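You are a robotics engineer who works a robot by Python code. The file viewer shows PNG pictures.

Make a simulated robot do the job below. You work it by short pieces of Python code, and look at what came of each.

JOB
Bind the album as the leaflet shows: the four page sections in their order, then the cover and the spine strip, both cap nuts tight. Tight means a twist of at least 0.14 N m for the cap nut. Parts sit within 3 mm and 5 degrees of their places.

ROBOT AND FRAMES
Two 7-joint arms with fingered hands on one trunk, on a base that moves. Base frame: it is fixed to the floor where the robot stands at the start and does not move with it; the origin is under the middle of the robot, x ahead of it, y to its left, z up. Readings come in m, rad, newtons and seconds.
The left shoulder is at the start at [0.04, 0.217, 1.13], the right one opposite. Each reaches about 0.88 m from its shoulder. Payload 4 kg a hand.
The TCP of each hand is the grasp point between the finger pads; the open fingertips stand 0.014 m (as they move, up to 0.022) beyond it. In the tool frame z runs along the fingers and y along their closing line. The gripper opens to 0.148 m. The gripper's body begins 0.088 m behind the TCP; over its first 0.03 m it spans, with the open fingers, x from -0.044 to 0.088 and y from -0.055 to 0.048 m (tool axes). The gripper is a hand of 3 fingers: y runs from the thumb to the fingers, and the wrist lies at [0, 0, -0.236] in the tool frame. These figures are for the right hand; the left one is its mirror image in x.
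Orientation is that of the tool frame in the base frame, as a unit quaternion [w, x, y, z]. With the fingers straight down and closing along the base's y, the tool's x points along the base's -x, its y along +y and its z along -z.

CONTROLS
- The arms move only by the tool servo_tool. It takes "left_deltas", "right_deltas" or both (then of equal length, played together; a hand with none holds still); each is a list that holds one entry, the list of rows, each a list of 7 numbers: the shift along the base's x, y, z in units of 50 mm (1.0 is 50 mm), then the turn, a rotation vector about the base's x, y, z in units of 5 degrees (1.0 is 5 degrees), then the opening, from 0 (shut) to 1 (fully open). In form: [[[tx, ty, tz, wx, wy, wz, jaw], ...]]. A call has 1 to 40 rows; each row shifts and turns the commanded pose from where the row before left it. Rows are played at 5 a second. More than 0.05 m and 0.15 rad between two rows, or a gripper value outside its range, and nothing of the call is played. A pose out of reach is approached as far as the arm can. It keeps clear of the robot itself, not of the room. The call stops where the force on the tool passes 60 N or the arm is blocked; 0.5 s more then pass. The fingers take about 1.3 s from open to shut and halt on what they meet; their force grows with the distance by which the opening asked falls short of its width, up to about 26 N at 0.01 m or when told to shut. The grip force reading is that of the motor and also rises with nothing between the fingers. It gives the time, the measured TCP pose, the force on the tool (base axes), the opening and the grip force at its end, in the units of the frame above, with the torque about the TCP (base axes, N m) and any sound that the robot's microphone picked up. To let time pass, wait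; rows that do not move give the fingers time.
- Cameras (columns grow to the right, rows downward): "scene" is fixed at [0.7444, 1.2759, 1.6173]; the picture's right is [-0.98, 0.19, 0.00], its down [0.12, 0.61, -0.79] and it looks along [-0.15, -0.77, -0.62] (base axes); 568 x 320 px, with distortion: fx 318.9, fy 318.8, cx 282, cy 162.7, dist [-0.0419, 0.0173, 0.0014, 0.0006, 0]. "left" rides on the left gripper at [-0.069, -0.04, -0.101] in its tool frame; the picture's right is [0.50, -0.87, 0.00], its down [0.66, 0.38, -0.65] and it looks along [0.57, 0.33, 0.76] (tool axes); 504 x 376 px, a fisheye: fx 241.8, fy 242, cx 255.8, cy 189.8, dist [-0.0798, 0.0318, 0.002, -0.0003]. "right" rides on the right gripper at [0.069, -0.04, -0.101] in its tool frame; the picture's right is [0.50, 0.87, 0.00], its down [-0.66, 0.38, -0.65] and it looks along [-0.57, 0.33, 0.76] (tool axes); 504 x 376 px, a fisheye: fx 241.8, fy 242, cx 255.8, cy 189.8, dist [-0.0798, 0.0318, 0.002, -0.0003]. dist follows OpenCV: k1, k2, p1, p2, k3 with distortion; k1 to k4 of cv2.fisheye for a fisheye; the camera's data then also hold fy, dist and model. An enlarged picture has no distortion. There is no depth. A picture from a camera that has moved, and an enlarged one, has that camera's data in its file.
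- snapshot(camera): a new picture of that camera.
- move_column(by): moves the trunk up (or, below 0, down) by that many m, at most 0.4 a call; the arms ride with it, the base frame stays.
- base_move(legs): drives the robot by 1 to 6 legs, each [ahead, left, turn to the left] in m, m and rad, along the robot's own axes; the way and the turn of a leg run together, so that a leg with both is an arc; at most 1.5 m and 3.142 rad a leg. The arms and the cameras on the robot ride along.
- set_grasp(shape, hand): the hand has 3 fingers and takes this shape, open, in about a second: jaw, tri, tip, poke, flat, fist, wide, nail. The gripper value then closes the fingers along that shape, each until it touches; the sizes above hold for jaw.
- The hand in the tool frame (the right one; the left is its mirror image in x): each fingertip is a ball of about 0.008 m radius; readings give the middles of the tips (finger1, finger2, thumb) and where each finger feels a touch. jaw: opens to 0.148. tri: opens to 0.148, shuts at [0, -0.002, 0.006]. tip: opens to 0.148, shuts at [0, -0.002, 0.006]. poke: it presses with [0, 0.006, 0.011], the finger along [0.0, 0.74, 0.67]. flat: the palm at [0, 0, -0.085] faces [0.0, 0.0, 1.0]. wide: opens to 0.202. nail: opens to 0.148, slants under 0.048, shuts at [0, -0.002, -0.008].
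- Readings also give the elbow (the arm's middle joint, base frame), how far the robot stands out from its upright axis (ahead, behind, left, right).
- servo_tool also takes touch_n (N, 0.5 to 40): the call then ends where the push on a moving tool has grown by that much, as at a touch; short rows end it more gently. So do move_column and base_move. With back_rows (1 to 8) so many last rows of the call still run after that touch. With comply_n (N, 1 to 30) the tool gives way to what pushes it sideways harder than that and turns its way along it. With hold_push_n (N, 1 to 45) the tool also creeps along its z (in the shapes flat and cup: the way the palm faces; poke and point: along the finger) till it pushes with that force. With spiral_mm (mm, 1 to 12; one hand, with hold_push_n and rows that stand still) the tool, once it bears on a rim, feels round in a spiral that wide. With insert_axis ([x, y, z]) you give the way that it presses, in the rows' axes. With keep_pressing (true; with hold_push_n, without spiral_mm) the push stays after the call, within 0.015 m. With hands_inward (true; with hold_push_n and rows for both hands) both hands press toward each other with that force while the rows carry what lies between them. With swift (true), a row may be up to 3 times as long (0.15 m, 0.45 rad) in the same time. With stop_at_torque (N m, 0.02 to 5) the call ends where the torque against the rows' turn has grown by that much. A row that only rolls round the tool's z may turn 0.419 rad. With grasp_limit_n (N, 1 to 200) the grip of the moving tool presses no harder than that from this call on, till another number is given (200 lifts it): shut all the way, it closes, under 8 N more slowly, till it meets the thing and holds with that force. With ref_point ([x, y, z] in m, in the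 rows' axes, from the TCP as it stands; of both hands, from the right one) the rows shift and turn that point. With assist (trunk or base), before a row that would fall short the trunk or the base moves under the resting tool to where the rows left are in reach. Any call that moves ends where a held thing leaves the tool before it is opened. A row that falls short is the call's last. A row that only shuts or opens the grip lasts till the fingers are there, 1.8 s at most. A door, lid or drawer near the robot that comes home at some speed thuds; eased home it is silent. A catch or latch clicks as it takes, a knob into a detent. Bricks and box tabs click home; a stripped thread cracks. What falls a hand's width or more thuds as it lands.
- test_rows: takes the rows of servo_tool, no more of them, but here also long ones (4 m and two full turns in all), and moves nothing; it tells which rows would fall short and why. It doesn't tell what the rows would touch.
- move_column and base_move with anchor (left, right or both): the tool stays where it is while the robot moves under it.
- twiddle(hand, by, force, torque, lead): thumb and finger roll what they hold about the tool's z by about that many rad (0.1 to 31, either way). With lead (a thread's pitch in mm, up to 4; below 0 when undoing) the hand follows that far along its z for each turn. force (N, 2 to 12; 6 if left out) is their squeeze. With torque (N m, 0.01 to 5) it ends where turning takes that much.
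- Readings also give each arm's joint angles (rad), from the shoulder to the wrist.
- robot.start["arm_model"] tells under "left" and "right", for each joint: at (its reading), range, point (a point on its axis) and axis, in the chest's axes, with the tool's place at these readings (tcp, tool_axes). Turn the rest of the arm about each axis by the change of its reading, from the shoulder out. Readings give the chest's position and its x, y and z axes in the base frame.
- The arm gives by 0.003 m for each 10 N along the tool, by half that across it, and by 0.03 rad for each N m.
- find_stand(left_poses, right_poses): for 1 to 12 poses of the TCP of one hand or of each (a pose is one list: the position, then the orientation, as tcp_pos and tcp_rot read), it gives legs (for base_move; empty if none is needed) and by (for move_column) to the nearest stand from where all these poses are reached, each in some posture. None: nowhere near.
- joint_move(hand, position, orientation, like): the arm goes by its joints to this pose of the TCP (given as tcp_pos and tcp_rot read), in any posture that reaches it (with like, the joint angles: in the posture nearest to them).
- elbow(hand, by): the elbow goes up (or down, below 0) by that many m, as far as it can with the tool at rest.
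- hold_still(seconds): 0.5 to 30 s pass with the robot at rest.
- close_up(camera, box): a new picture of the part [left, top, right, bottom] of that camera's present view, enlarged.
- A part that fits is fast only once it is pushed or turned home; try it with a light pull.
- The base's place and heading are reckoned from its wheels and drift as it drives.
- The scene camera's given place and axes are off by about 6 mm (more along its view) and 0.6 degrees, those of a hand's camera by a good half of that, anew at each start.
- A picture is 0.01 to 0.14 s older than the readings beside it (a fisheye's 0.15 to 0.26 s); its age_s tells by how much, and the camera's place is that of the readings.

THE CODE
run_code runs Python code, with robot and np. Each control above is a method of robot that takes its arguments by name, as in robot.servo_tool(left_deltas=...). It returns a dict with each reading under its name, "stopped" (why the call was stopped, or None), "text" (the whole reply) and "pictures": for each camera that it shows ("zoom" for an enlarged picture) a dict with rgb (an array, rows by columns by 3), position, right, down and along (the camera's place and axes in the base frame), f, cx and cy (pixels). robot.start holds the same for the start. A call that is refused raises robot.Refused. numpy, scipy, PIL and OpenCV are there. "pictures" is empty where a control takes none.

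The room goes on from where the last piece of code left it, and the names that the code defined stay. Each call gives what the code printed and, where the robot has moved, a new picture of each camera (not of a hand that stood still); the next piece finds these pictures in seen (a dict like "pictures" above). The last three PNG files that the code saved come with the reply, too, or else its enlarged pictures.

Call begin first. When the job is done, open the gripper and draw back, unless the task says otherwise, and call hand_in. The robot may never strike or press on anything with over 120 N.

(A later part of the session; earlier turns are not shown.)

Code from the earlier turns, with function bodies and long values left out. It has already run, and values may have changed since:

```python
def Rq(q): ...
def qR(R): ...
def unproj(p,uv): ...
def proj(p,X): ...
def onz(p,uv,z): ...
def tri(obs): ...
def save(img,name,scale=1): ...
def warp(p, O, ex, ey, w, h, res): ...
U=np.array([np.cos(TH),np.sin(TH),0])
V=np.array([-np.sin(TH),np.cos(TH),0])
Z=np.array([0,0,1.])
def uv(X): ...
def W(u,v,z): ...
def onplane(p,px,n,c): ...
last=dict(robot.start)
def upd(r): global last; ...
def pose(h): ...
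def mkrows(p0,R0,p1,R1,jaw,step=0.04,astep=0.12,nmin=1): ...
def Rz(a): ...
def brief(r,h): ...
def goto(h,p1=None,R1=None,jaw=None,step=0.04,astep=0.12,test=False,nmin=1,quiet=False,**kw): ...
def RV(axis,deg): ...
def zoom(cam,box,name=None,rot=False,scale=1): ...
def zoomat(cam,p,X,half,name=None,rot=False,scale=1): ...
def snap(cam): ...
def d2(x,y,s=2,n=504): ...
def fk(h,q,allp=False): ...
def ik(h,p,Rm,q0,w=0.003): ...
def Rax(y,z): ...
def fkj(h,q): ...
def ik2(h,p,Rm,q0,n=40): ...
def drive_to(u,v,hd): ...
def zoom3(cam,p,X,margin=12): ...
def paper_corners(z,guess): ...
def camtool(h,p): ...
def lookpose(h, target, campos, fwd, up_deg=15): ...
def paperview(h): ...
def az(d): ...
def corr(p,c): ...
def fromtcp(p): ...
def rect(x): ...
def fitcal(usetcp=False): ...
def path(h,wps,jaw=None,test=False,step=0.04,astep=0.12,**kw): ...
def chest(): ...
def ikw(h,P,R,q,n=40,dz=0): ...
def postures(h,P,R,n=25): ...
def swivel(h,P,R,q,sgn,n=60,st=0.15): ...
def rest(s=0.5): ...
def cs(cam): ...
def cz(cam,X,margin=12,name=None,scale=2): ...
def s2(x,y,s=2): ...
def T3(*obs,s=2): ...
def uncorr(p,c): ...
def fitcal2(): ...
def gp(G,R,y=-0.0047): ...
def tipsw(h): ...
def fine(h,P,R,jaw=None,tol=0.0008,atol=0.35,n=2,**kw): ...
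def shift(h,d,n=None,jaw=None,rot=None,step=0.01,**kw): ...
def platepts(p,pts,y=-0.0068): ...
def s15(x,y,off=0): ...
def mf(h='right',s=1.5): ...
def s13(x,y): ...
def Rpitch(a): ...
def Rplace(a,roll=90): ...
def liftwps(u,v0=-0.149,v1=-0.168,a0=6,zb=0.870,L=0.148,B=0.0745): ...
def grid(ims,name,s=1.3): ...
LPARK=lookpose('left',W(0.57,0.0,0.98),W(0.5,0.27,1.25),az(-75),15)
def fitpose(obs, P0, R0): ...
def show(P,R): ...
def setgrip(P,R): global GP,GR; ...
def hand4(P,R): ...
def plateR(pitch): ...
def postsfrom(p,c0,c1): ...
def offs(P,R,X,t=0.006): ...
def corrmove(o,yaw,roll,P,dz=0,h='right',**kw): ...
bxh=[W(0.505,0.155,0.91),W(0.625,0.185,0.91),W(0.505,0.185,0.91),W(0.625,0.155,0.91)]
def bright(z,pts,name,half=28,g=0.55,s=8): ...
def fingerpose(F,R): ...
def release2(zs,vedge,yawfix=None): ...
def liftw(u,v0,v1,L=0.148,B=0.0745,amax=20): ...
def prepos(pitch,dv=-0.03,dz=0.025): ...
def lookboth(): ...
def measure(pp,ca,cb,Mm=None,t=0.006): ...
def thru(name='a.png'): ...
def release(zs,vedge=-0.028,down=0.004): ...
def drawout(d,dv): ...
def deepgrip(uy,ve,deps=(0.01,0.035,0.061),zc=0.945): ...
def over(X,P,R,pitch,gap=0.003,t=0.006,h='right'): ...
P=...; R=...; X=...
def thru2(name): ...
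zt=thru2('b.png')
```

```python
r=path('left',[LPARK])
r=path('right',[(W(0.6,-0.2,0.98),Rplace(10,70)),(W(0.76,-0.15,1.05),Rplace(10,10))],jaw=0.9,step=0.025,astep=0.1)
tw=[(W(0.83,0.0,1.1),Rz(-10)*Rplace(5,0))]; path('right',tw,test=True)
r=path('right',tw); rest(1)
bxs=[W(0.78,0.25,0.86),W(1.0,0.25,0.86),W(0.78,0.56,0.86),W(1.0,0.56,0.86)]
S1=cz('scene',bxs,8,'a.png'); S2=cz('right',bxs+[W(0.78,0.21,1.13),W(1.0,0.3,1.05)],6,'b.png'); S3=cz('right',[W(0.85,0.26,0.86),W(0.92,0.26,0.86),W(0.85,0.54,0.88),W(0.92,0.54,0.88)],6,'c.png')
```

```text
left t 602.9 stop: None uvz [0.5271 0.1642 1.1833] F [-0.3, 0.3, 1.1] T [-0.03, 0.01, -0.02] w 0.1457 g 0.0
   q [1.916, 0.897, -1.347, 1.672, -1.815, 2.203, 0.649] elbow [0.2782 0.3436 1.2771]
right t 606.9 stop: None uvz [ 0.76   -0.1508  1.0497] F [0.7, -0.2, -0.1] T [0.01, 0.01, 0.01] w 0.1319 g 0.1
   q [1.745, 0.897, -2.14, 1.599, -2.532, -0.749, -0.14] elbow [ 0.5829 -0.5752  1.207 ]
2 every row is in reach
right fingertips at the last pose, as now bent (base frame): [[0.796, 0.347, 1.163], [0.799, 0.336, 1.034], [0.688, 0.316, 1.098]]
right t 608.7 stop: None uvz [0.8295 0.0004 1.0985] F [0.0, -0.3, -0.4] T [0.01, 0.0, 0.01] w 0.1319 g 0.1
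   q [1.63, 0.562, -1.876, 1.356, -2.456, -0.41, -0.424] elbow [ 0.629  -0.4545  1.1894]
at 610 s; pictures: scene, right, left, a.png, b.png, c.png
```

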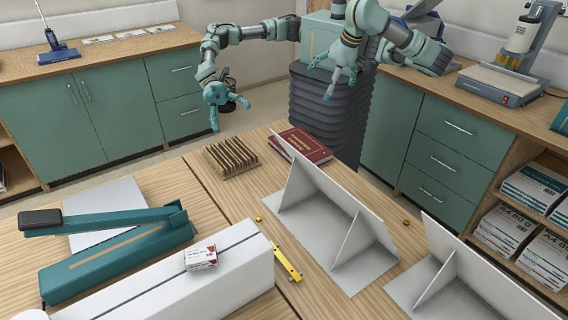

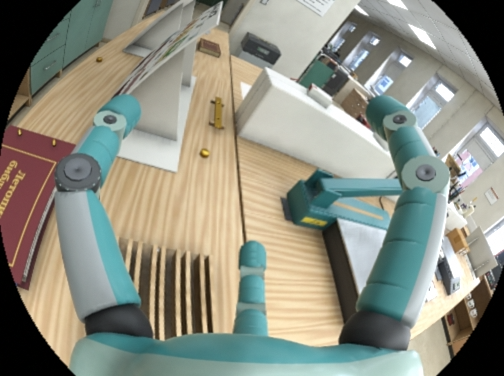

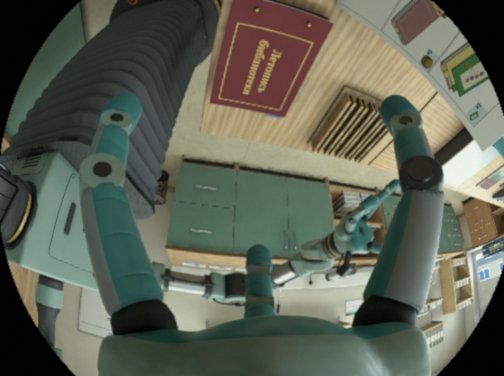

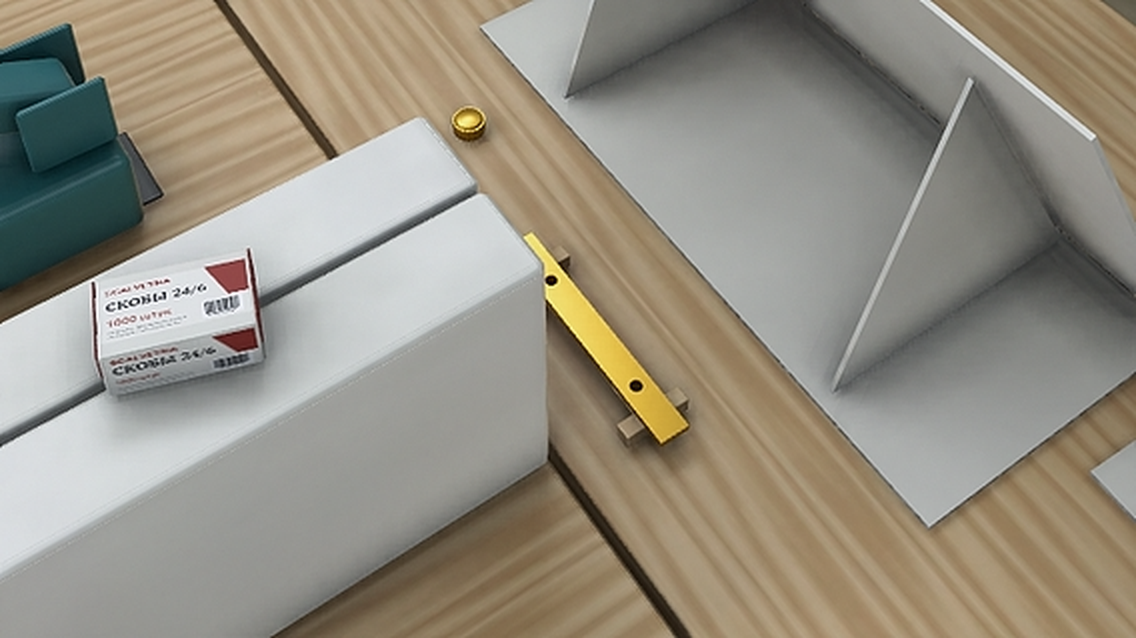

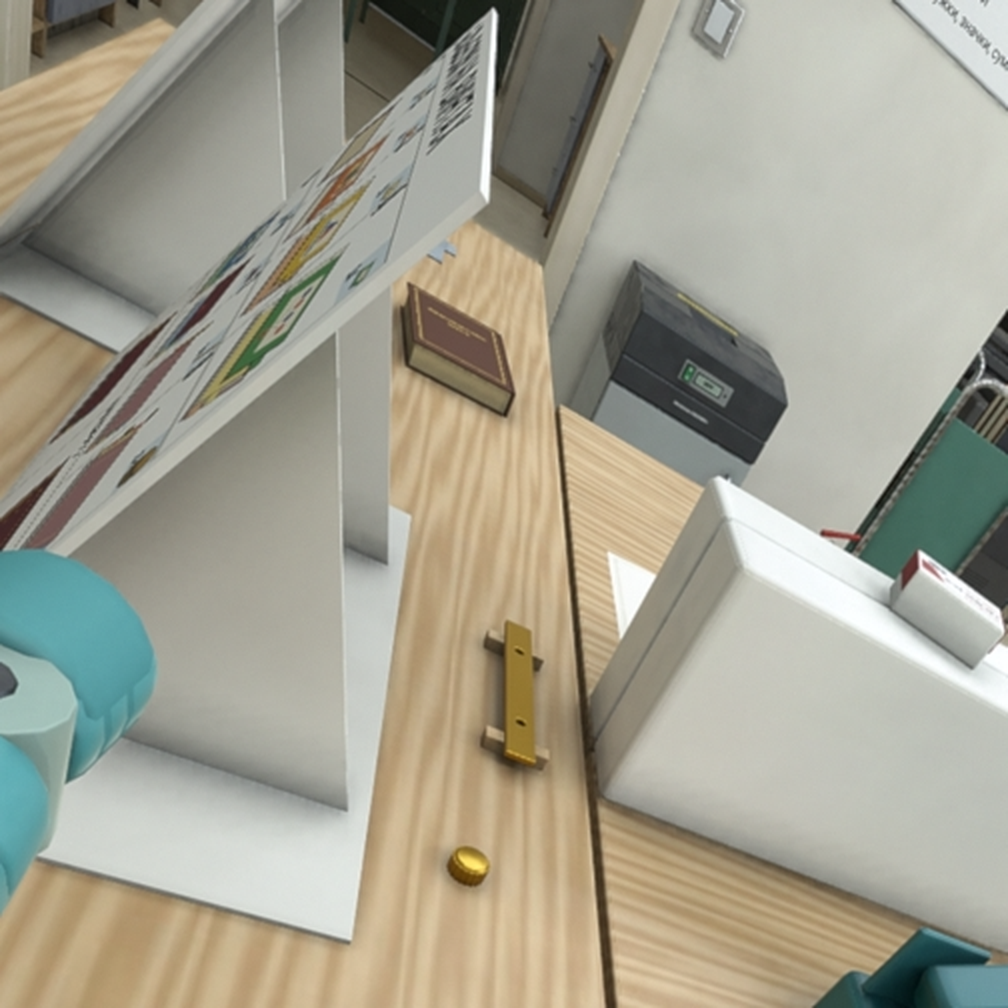

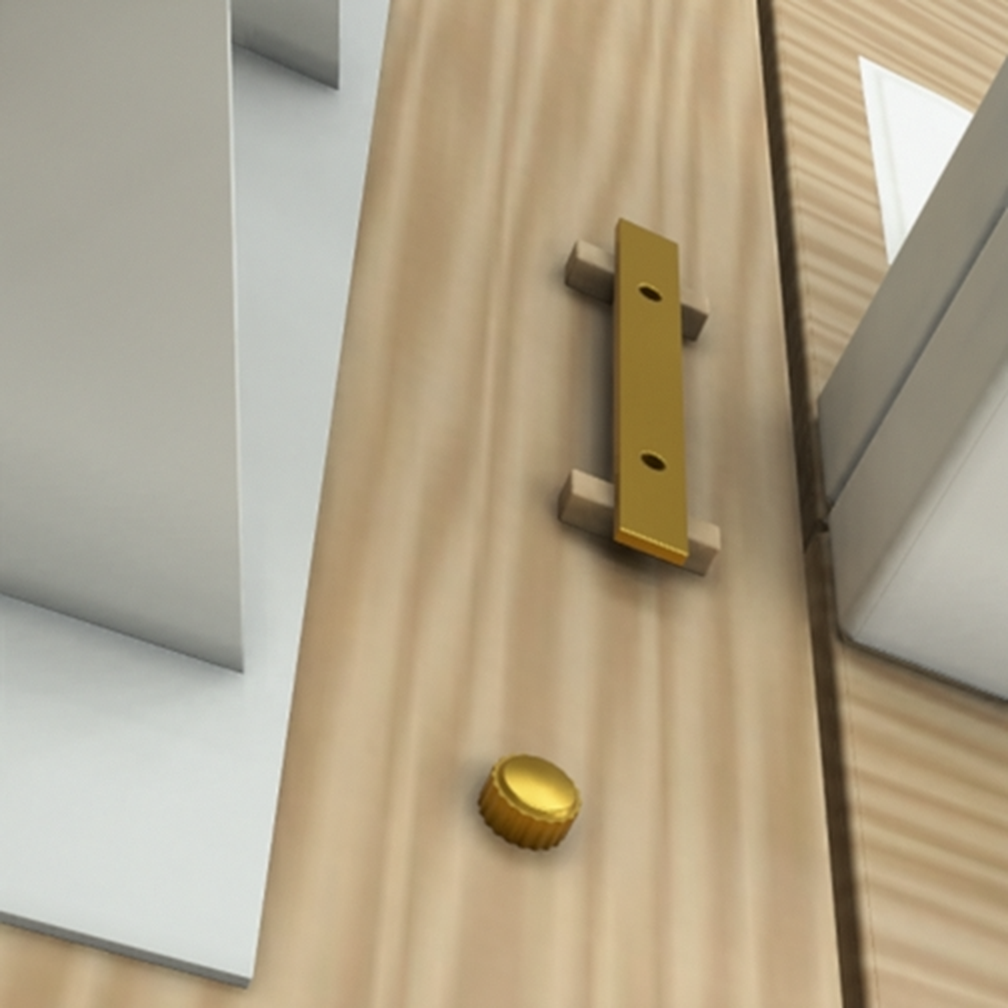

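```python
ZT=0.862
print('stand corner',uv(onz(S3,[s2(250,985)],ZT)),uv(onz(S1,[s2(481,27),s2(928,526)],ZT)))
print('holes',*T3((S3,(650,292)),(S1,(636,386))),*T3((S3,(653,461)),(S1,(551,281))))
print('nut top',*T3((S3,(535,785)),(S1,(469,119))))
for zz in (0.873,0.876):
    print(zz,uv(onz(S3,[s2(621,219),s2(678,244),s2(687,555),s2(618,527),s2(650,292),s2(653,461)],zz)))
print('blocks',uv(onz(S3,[s2(559,517),s2(704,574),s2(566,283),s2(694,340)],ZT)))
print('box base',uv(onz(S2,[s2(603,797),s2(589,722)],ZT)),'top',uv(onplane(S2,[s2(745,570),s2(719,479)],U,0.965)))
print('leaflet top',uv(onplane(S2,[s2(485,198)],V,0.21)),'rib',uv(onz(S2,[s2(347,808),s2(388,564)],ZT+0.003)))
print('nut',uv(onz(S3,[s2(487,770),s2(581,803)],0.873)),uv(onz(S3,[s2(527,851)],ZT)))
```

```text
stand corner [[0.8322 0.2137 0.862 ]] [[0.8181 0.2091 0.862 ]
 [0.8164 0.6321 0.862 ]]
holes [0.9013 0.4937 0.877 ] [0.005, 0.005] [0.9018 0.4134 0.877 ] [0.005, 0.005]
nut top [0.8763 0.2825 0.8737] [0.0048, 0.0048]
0.873 [[0.8984 0.53   0.873 ]
 [0.9159 0.5309 0.873 ]
 [0.9167 0.3829 0.873 ]
 [0.8986 0.3832 0.873 ]
 [0.9072 0.4978 0.873 ]
 [0.9079 0.4171 0.873 ]]
0.876 [[0.8972 0.524  0.876 ]
 [0.9145 0.5248 0.876 ]
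 [0.9153 0.3783 0.876 ]
 [0.8974 0.3786 0.876 ]
 [0.9059 0.4921 0.876 ]
 [0.9066 0.4122 0.876 ]]
blocks [[0.8876 0.3945 0.862 ]
 [0.9264 0.3946 0.862 ]
 [0.8869 0.5037 0.862 ]
 [0.9254 0.5037 0.862 ]]
box base [[0.9671 0.3916 0.862 ]
 [0.9616 0.4685 0.862 ]] top [[0.965  0.3848 1.0234]
 [0.965  0.4909 1.0257]]
leaflet top [[0.7901 0.21   1.1255]] rib [[0.8203 0.2973 0.865 ]
 [0.8187 0.5472 0.865 ]]
nut [[0.8704 0.2806 0.873 ]
 [0.8911 0.2801 0.873 ]] [[0.8835 0.2727 0.862 ]]
at 610 s; pictures: none, as the robot has not moved
```

```python
def segclear(a,b):
    # least distance of segment a-b (uvz) to the leaflet's board top edge and upper board
    t=np.linspace(0,1,25)[:,None]; Pp=a+(b-a)*t
    A_=np.array([0.643,0.865]);B_=np.array([0.79,1.1255]); d=B_-A_
    s=np.clip(((Pp[:,[0,2]]-A_)@d)/(d@d),0,1); e=Pp[:,[0,2]]-(A_+s[:,None]*d)
    dv=np.maximum(0,np.maximum(0.21-Pp[:,1],Pp[:,1]-0.635))
    return float(np.min(np.sqrt((e**2).sum(1)+dv**2)))
def Rdown(yaw,tilt=0): # y_tool along az(yaw); tilt: wrist toward the robot
    return RV(V,-tilt)*Rax(az(yaw),-Z)
def ikst(h,st,P,R,q,n=40):
    su,sv,hd,czz=st; Rb=Rz(23.3+hd); O=W(su,sv,czz)
    q,e,m,pts=ik2(h,Rb.inv().apply(np.array(P)-O),(Rb.inv()*R).as_matrix(),q,n)
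    pw=uv(Rb.apply(pts)+O); return q,e,m,pw
for st in [(0.19,0.3,-70,1.33),(0.19,0.3,-50,1.33),(0.19,0.38,-60,1.33),(0.19,0.22,-50,1.33)]:
    print(st)
    q=np.array([1.9,0.6,-2.0,1.4,-2.0,1.5,0.5])
    for nm,P_,R_ in [('strip',W(0.906,0.452,0.88),Rdown(0,5)),('nut2',W(0.881,0.281,0.87),Rdown(0)),('post',W(0.56,0.168,0.9),Rdown(-90)),('post',W(0.56,0.168,0.9),Rdown(90)),('nut1',W(0.5,0.55,0.87),Rdown(0))]:
        q_,e,m,pw=ikst('left',st,P_,R_,q); print(' ',nm,q_.round(2),round(e,3),round(m,2),pw[3].round(2),'clear',round(segclear(pw[3],pw[5]),3))
    q_,e,m,pw=ikst('right',st,W(0.54,0.03,0.9),Rdown(0,20),[1.5,0.3,-1.5,1.4,-1.9,1.8,1.5]); print('  hold',q_.round(2),round(e,3),round(m,2),pw[3].round(2))
```

```text
(0.19, 0.3, -70, 1.33)
  strip [ 0.62  1.73 -1.84  1.36 -1.03  0.47 -2.81] 0.0 0.19 [0.74 0.49 1.35] clear 0.075
  nut2 [ 0.46  1.53 -1.25  1.41 -1.7   0.92 -2.34] 0.0 0.66 [0.76 0.44 1.3 ] clear 0.065
  post [ 0.05  1.03 -0.58  2.39 -2.86  2.04  3.  ] 0.048 0.0 [0.7  0.41 1.13] clear 0.079
  post [ 0.76  1.21 -1.49  2.39 -2.74  1.58  0.43] 0.0 0.13 [0.75 0.35 1.22] clear 0.103
  nut1 [ 1.48  2.57 -2.57  2.38 -2.86  0.88 -2.04] 0.147 0.0 [0.5  0.69 1.33] clear 0.198
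  hold [ 0.9  -0.2  -1.48  1.4  -2.83  1.58  3.  ] 0.0 0.0 [ 0.19 -0.04  1.12]
(0.19, 0.3, -50, 1.33)
  strip [ 0.82  1.39 -1.43  1.28 -1.87  1.05 -2.65] 0.0 0.35 [0.69 0.58 1.27] clear 0.052
  nut2 [ 1.16  1.07 -1.71  1.2  -1.91  1.21 -2.46] 0.0 0.54 [0.73 0.47 1.25] clear 0.048
  post [ 0.72  0.79 -1.21  2.17 -2.86  2.03  3.  ] 0.005 0.0 [0.68 0.42 1.13] clear 0.095
  post [ 1.22  0.8  -1.87  2.17 -2.54  1.52  0.34] 0.0 0.32 [0.73 0.37 1.23] clear 0.122
  nut1 [ 0.46  1.63 -2.08  2.51 -2.86  1.08 -0.97] 0.222 0.0 [0.65 0.65 1.32] clear 0.231
  hold [ 0.83  0.14 -1.32  1.71 -2.86  1.75  3.  ] 0.063 0.0 [ 0.21 -0.09  1.09]
(0.19, 0.38, -60, 1.33)
  strip [ 0.61  1.49 -1.31  1.38 -1.85  0.97 -2.44] 0.0 0.56 [0.73 0.6  1.29] clear 0.063
  nut2 [ 1.09  1.15 -1.64  1.21 -1.91  1.21 -2.36] 0.0 0.65 [0.75 0.48 1.25] clear 0.054
  post [ 0.67  0.78 -1.08  2.07 -2.86  2.07  3.  ] 0.011 0.0 [0.69 0.41 1.12] clear 0.084
  post [ 1.24  0.82 -1.84  2.07 -2.47  1.48  0.41] 0.0 0.4 [0.73 0.36 1.24] clear 0.124
  nut1 [ 0.23  1.49 -1.85  2.51 -2.86  1.47 -0.82] 0.286 0.0 [0.71 0.63 1.27] clear 0.165
  hold [ 0.95  0.04 -1.37  1.41 -2.74  1.53  2.95] 0.0 0.05 [ 0.18 -0.01  1.12]
(0.19, 0.22, -50, 1.33)
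  strip [ 0.57  1.48 -1.29  1.21 -1.66  0.94 -2.85] 0.0 0.16 [0.68 0.53 1.29] clear 0.053
  nut2 [ 1.02  1.24 -1.6   1.28 -1.91  1.18 -2.54] 0.0 0.46 [0.72 0.45 1.25] clear 0.046
  post [ 0.52  0.98 -1.11  2.35 -2.86  1.97  3.  ] 0.017 0.0 [0.68 0.42 1.14] clear 0.106
  post [ 1.    1.02 -1.72  2.35 -2.72  1.62  0.24] 0.0 0.14 [0.72 0.38 1.21] clear 0.112
  nut1 [ 1.41  2.3  -2.57  2.27 -2.77  0.78 -2.06] 0.066 0.0 [0.44 0.69 1.34] clear 0.227
  hold [ 0.79  0.03 -1.4   1.79 -2.86  1.84  3.  ] 0.125 0.0 [ 0.23 -0.14  1.08]
at 610 s; pictures: none, as the robot has not moved
```

```python
wps=[(W(0.72,-0.15,1.08),Rplace(10,30)),(W(0.58,-0.1,1.05),Rplace(25,90)),(W(0.56,-0.14,1.05),Rplace(60,90)),(W(0.55,-0.2,1.06),Rdown(-90)),(W(0.55,-0.22,1.06),Rdown(-170))]
path('right',wps,test=True)
r=path('right',wps,jaw=0.9,step=0.03,astep=0.1)
r=upd(robot.move_column(by=0.135)); brief(r,'right'); brief(r,'left'); print(r['stands out'],r['chest position'])
```

```text
16 every row is in reach
right fingertips at the last pose, as now bent (base frame): [[0.597, -0.06, 1.055], [0.526, 0.048, 1.055], [0.655, 0.056, 1.055]]
right t 620.5 stop: None uvz [ 0.5477 -0.22    1.0605] F [-0.1, 0.6, -0.6] T [0.04, 0.0, 0.0] w 0.1319 g 0.0
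   q [2.433, 0.52, -2.225, 2.238, -1.367, 1.25, 1.105] elbow [ 0.5341 -0.4747  1.417 ]
right t 622.8 stop: None uvz [ 0.5508 -0.221   1.1952] F [-0.1, 0.2, -0.6] T [-0.03, -0.02, 0.0] w 0.1319 g 0.0
left t 622.8 stop: None uvz [0.5269 0.1662 1.3171] F [0.2, 0.3, 0.0] T [0.01, -0.01, -0.04] w 0.1457 g 0.0
[0.539, 0.276, 0.558, 0.453] [0.2328, -0.111, 1.3147]
at 623 s; pictures: scene, right, left
```

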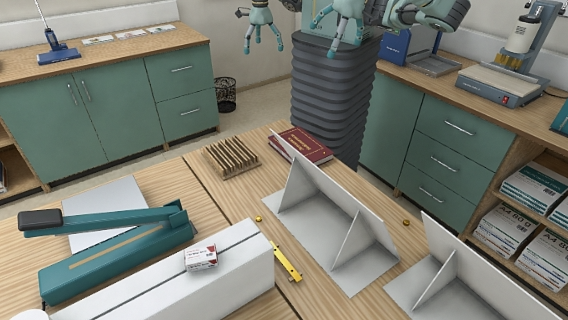

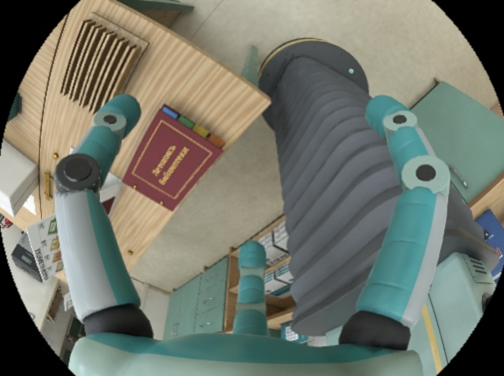

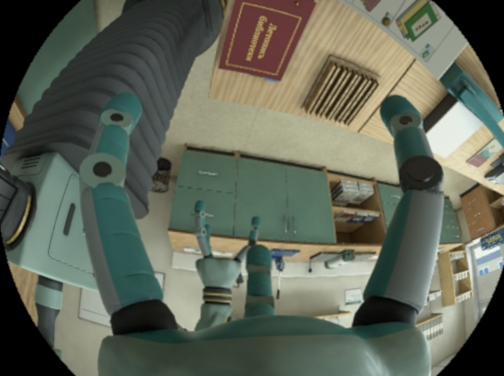

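```python
legs=drive_to(0.15,0.36,-62); print(legs)
r=upd(robot.base_move(legs=legs)); print(r['stopped'],uv([*r['robot x, y, heading'][:2],0]),np.degrees(r['robot x, y, heading'][2])-23.3)
brief(r,'left'); brief(r,'right')
```

```text
[[0.1519745896970565, 0.5355148811026049, 0.0], [0.0, 0.0, -1.3884424205218056]]
None [0.1494 0.3602 0.    ] -64.32377813136694
left t 629.6 stop: None uvz [0.5575 0.0526 1.3198] F [-0.1, 0.5, 0.9] T [0.04, -0.03, 0.0] w 0.1457 g 0.0
right t 629.6 stop: None uvz [ 0.1785 -0.0235  1.1964] F [-0.1, 0.8, 0.1] T [0.02, 0.01, 0.01] w 0.1319 g 0.0
at 630 s; pictures: scene, right, left
```

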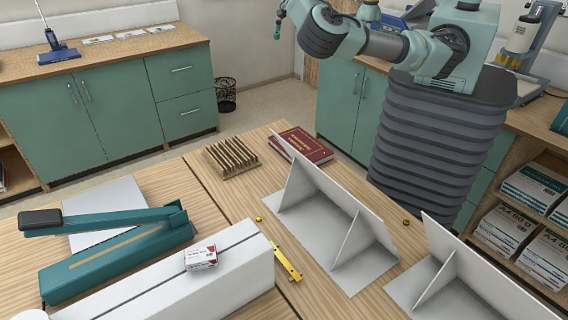

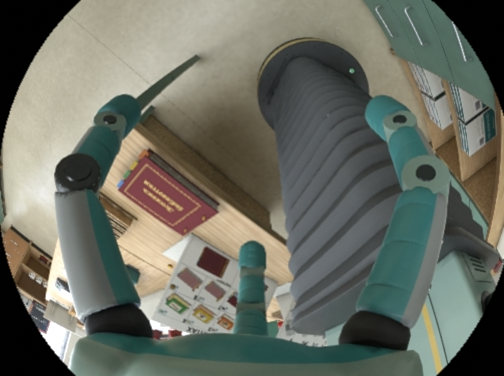

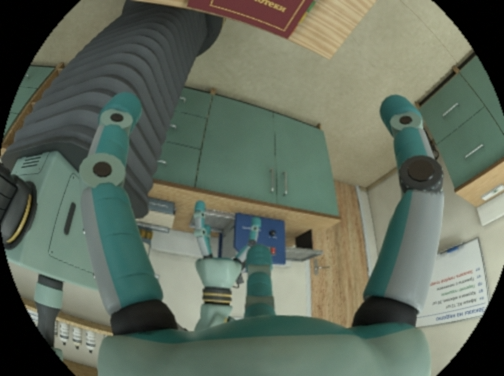

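```python
zr=cz('right',[W(0.46,-0.06,0.89),W(0.66,-0.06,0.89),W(0.46,0.6,0.86),W(0.66,0.2,0.89)],8,'a.png')
zs=cz('scene',[W(0.46,0.0,0.86),W(0.46,0.7,0.86),W(0.1,0.6,1.1),W(0.1,0.1,1.1)],8,'b.png')
print(last['left_joint angles'],uv(last['left_elbow']),uv(last['chest position']))
```

```text
[1.908, 0.888, -1.316, 1.663, -1.843, 2.243, 0.637] [0.7041 0.3192 1.4073] [0.1522 0.356  1.3155]
at 630 s; pictures: a.png, b.png
```

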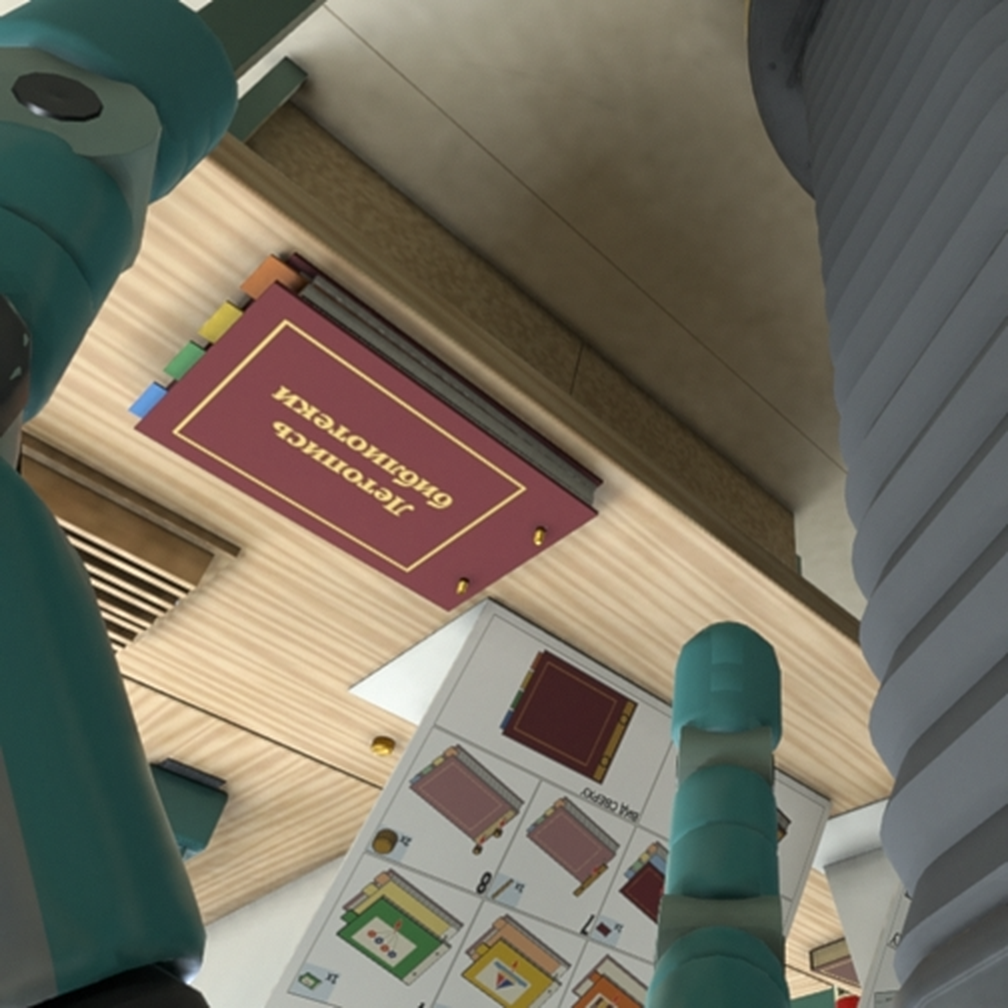

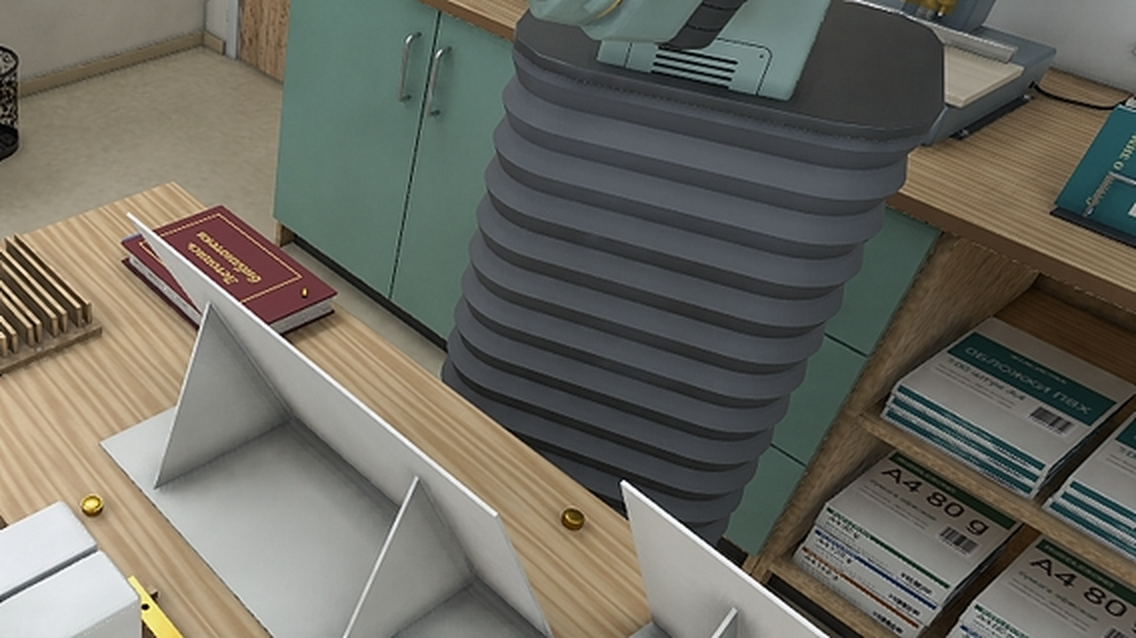

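```python
print('cover',uv(onz(zr,[s2(599,513),s2(450,611),s2(135,426),s2(277,281)],0.8923)))
print('posts',uv(onz(zr,[s2(539,541),s2(462,591)],0.9037)),'stand',uv(onz(zr,[s2(489,599),s2(349,690),s2(829,800)],ZT)),'nut2',uv(onz(zr,[s2(383,746)],0.868)))
print('edge',uv(onz(zr,[s2(210,157),s2(860,650)],ZT)))
for zz in (1.12,1.16,1.2):
    Pq=uv(onz(zs,[s2(515,48),s2(545,72),s2(880,135),s2(935,122),s2(944,45),s2(925,15)],zz))+[0.013,0,0]
    print(zz,(Rz(64.3).apply(Pq-[0.15,0.36,0]))[:,:2].round(3).tolist(),Pq[:,0].max())
```

```text
cover [[ 0.4796  0.1807  0.8923]
 [ 0.6348  0.1802  0.8923]
 [ 0.6297 -0.0493  0.8923]
 [ 0.476  -0.0468  0.8923]]
posts [[0.5177 0.1658 0.9037]
 [0.5962 0.1647 0.9037]] stand [[0.6389 0.2102 0.862 ]
 [0.8269 0.2099 0.862 ]
 [0.6395 0.6298 0.862 ]] nut2 [[0.8731 0.2769 0.868 ]]
edge [[ 0.4612 -0.1048  0.862 ]
 [ 0.4668  0.4473  0.862 ]]
1.12 [[0.216, -0.035], [0.168, 0.014], [-0.164, -0.005], [-0.212, -0.066], [-0.222, -0.299], [-0.202, -0.395]] 0.23538331639345197
1.16 [[0.198, 0.062], [0.154, 0.107], [-0.151, 0.089], [-0.196, 0.033], [-0.205, -0.181], [-0.187, -0.269]] 0.31308166158536227
1.2 [[0.179, 0.159], [0.14, 0.2], [-0.139, 0.184], [-0.18, 0.133], [-0.188, -0.062], [-0.171, -0.143]] 0.3907800067772731
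at 630 s; pictures: none, as the robot has not moved
```

```python
legs=drive_to(0.19,0.36,-64.3)[:1]
r=upd(robot.base_move(legs=legs)); print(r['stopped'],uv([*r['robot x, y, heading'][:2],0]),np.degrees(r['robot x, y, heading'][2])-23.3)
def armpts(h):
    O,A=chest(); T,Rt,J,pts=fkj(h,last[h+'_joint angles']); pw=uv(pts@A+O); off=uv(pose(h)[0])-uv(A.T@T+O); return pw+off*np.linspace(0,1,7)[:,None]
def clr(h='left'):
    pw=armpts(h); T=uv(pose(h)[0]); print('elbow',pw[3].round(3),'wrist',pw[5].round(3),'clear fore',round(segclear(pw[3],pw[5]),3),'hand',round(segclear(pw[5],T),3),'upper',round(segclear(pw[1],pw[3]),3))
p,R=pose('left'); y=R.apply([0,1,0]); print(uv(p),np.degrees(np.arctan2(y@V,y@U)))
wps=[(W(0.68,0.15,1.22),Rdown(100)),(W(0.78,0.3,1.2),Rdown(50)),(W(0.87,0.43,1.17),Rdown(0,10))]
path('left',wps,test=True)
path('left',wps+[(W(0.9,0.45,1.05),Rdown(0,5)),(W(0.902,0.45,0.88),Rdown(0,5))],test=True)
```

```text
None [0.1929 0.3673 0.    ] -64.4383696903931
[0.5976 0.0523 1.319 ] 141.54265879364232
9 every row is in reach
left fingertips at the last pose, as now bent (base frame): [[0.696, 0.691, 1.171], [0.64, 0.822, 1.171], [0.557, 0.709, 1.15]]
13 every row is in reach
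left fingertips at the last pose, as now bent (base frame): [[0.718, 0.722, 0.878], [0.661, 0.853, 0.878], [0.577, 0.739, 0.867]]
at 631 s; pictures: scene, right, left
```

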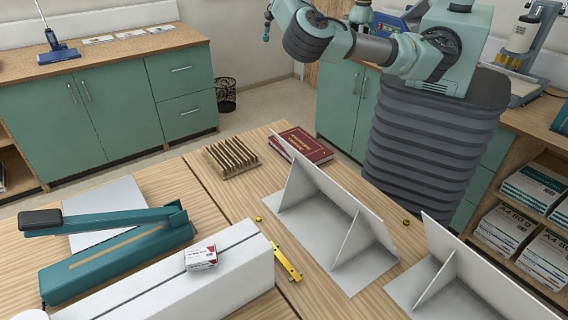

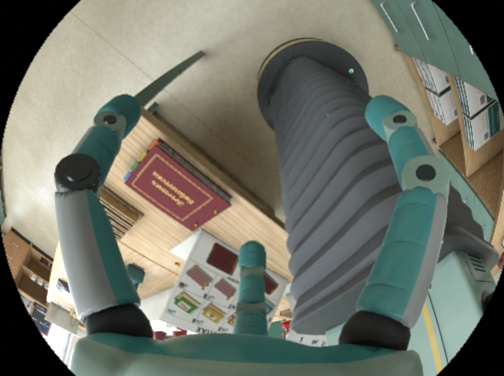

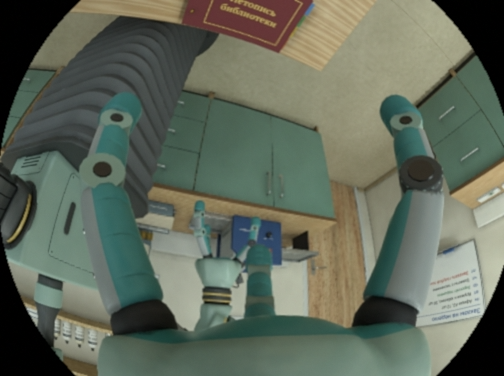

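```python
r=path('left',[(W(0.68,0.15,1.23),Rdown(100)),(W(0.78,0.3,1.22),Rdown(50)),(W(0.885,0.44,1.18),Rdown(0,5))],jaw=0.3,step=0.03,astep=0.1); rest(1); clr()
Z1=cz('left',[W(0.78,0.25,0.86),W(1.0,0.25,0.86),W(0.78,0.56,0.86),W(1.0,0.56,0.86)],6,'a.png')
```

```text
left t 637.6 stop: None uvz [0.8879 0.439  1.18  ] F [-0.5, -0.4, 0.4] T [0.04, -0.03, 0.02] w 0.0448 g 0.1
   q [1.464, 1.88, -1.164, 1.716, -2.402, 2.286, -3.009] elbow [0.6899 0.6447 1.3315]
   off by [ 0.0029 -0.001   0.    ] 0.3 deg
elbow [0.693 0.645 1.333] wrist [0.866 0.44  1.415] clear fore 0.229 hand 0.112 upper 0.229
at 639 s; pictures: scene, left, a.png
```

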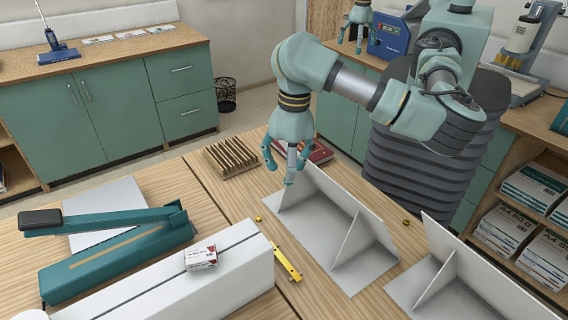

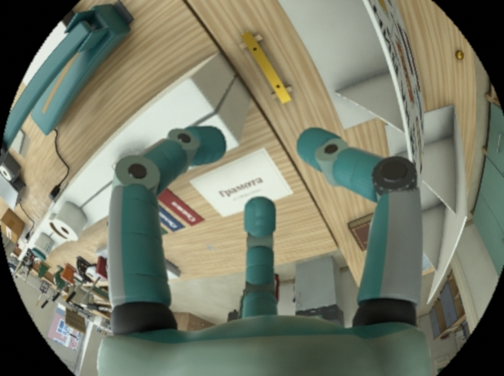

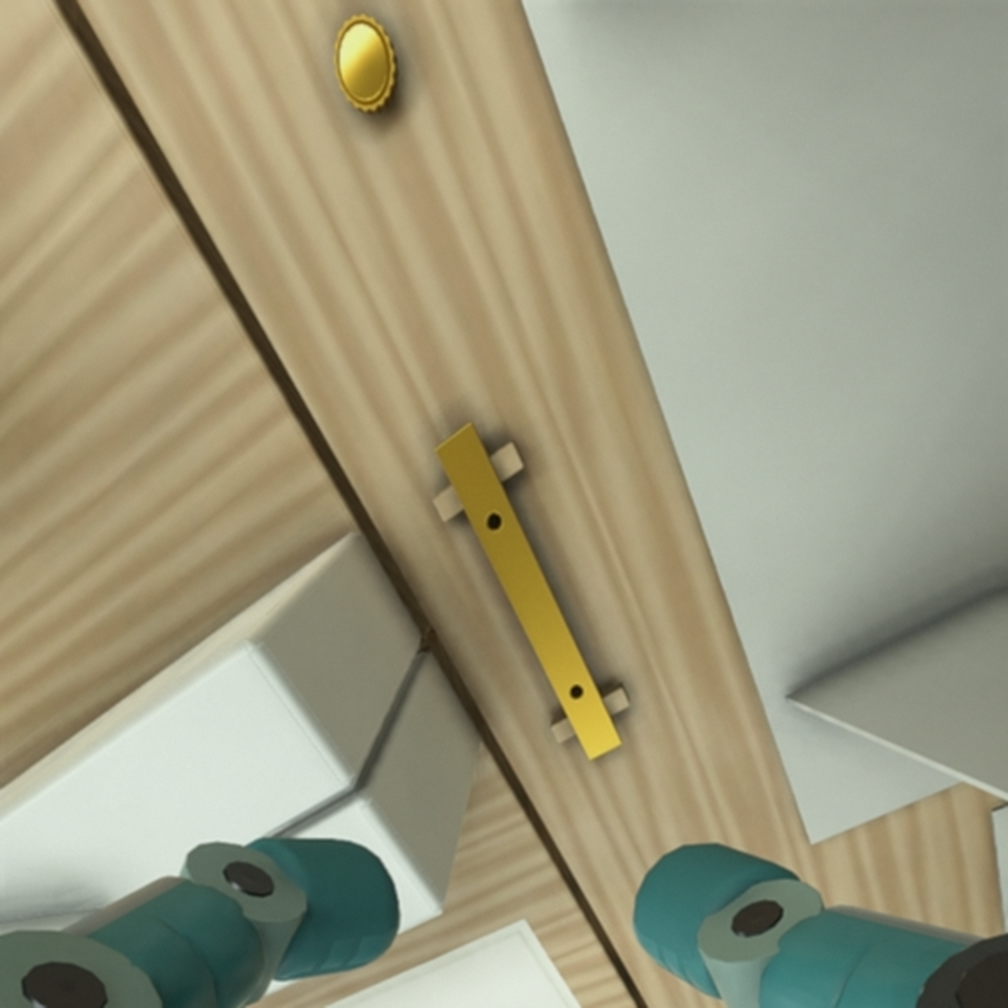

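```python
SC=uv(onz(Z1,[s2(471,422),s2(435,449),s2(590,759),s2(622,743),s2(494,521),s2(576,691)],0.8755)); print(SC)
print('hole dist',np.linalg.norm(SC[4]-SC[5]),'nut2',uv(onz(Z1,[s2(366,62)],0.873)))
print('box base',uv(onz(Z1,[s2(357,533),s2(482,745)],ZT)),'top',uv(onz(Z1,[s2(247,645),s2(441,912)],1.024)))
print('stand',uv(onz(Z1,[s2(815,843),s2(790,696)],ZT+0.003)))
r=path('left',[(W(0.89,0.445,1.1),Rdown(3,5))],step=0.02); clr()
r=upd(robot.elbow(hand='left',by=0.1)); print(r['left_joint angles'],r['stopped']); clr()
```

```text
[[0.8938 0.3812 0.8755]
 [0.9112 0.3813 0.8755]
 [0.9103 0.5273 0.8755]
 [0.8926 0.5274 0.8755]
 [0.9023 0.4145 0.8755]
 [0.902  0.4939 0.8755]]
hole dist 0.07937383485708521 nut2 [[0.8767 0.2857 0.873 ]]
box base [[0.961  0.3895 0.862 ]
 [0.9597 0.499  0.862 ]] top [[0.9617 0.3903 1.024 ]
 [0.9599 0.498  1.024 ]]
stand [[0.8224 0.6324 0.865 ]
 [0.8126 0.5487 0.865 ]]
left t 640.3 stop: None uvz [0.8886 0.4472 1.0999] F [0.5, 0.3, 0.6] T [0.02, 0.01, 0.0] w 0.0448 g 0.1
   q [1.463, 1.927, -1.435, 1.752, -2.197, 1.878, -2.74] elbow [0.6816 0.6581 1.3274]
elbow [0.682 0.658 1.327] wrist [0.868 0.448 1.335] clear fore 0.206 hand 0.096 upper 0.23
[0.71, 2.025, -1.087, 1.752, -1.733, 1.363, -2.564] None
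elbow [0.679 0.634 1.426] wrist [0.868 0.448 1.335] clear fore 0.224 hand 0.096 upper 0.32
at 642 s; pictures: scene, left
```

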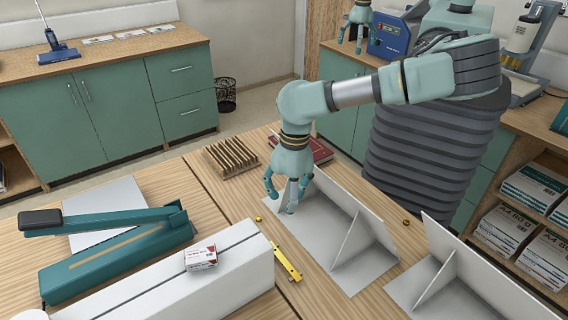

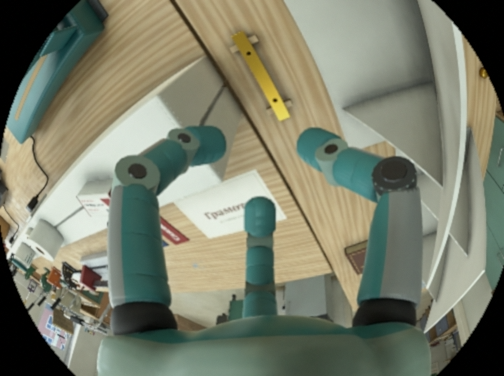

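```python
RS=Rdown(0.3,3); SCm=W(0.902,0.4542,0.874)
def gpl(G,R,y): return np.array(G)-R.apply([0,y,0.006])
Z2=cz('left',[W(0.88,0.37,0.87),W(0.93,0.37,0.87),W(0.88,0.54,0.87),W(0.93,0.54,0.87)],6,'a.png')
for zz in (1.03,0.98,0.935):
    r=path('left',[(gpl(W(0.900,0.4542,zz),RS,-0.0076),RS)],step=0.01,touch_n=4); clr()
    if r['stopped']: break
rest(1)
Z3=cz('left',[W(0.88,0.37,0.87),W(0.93,0.37,0.87),W(0.88,0.54,0.87),W(0.93,0.54,0.87)],6,'b.png')
zs=cz('scene',[W(0.75,0.3,0.86),W(1.0,0.3,0.86),W(0.75,0.6,1.2),W(1.0,0.6,1.2),W(0.7,0.4,1.35)],8,'c.png')
```

```text
left t 645.5 stop: None uvz [0.9076 0.452  1.0375] F [-0.1, 0.8, 0.2] T [0.02, 0.02, -0.04] w 0.0448 g 0.1
   q [0.712, 1.92, -1.223, 1.632, -1.689, 1.225, -2.623] elbow [0.7002 0.6197 1.3963]
elbow [0.701 0.62  1.395] wrist [0.893 0.455 1.273] clear fore 0.18 hand 0.112 upper 0.284
left t 648.1 stop: None uvz [0.9066 0.4563 0.9866] F [0.1, 0.5, 0.4] T [-0.01, -0.02, 0.0] w 0.0448 g 0.0
   q [0.693, 1.845, -1.319, 1.59, -1.676, 1.1, -2.581] elbow [0.7151 0.6086 1.3741]
elbow [0.713 0.609 1.373] wrist [0.894 0.456 1.222] clear fore 0.141 hand 0.109 upper 0.259
left t 650.5 stop: None uvz [0.9073 0.4532 0.9415] F [0.8, -0.1, 0.0] T [0.02, 0.0, 0.0] w 0.0448 g 0.1
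   q [0.67, 1.77, -1.395, 1.538, -1.653, 0.981, -2.538] elbow [0.7242 0.5985 1.3521]
elbow [0.725 0.594 1.351] wrist [0.895 0.453 1.177] clear fore 0.111 hand 0.107 upper 0.235
at 651 s; pictures: scene, left, a.png, b.png, c.png
```

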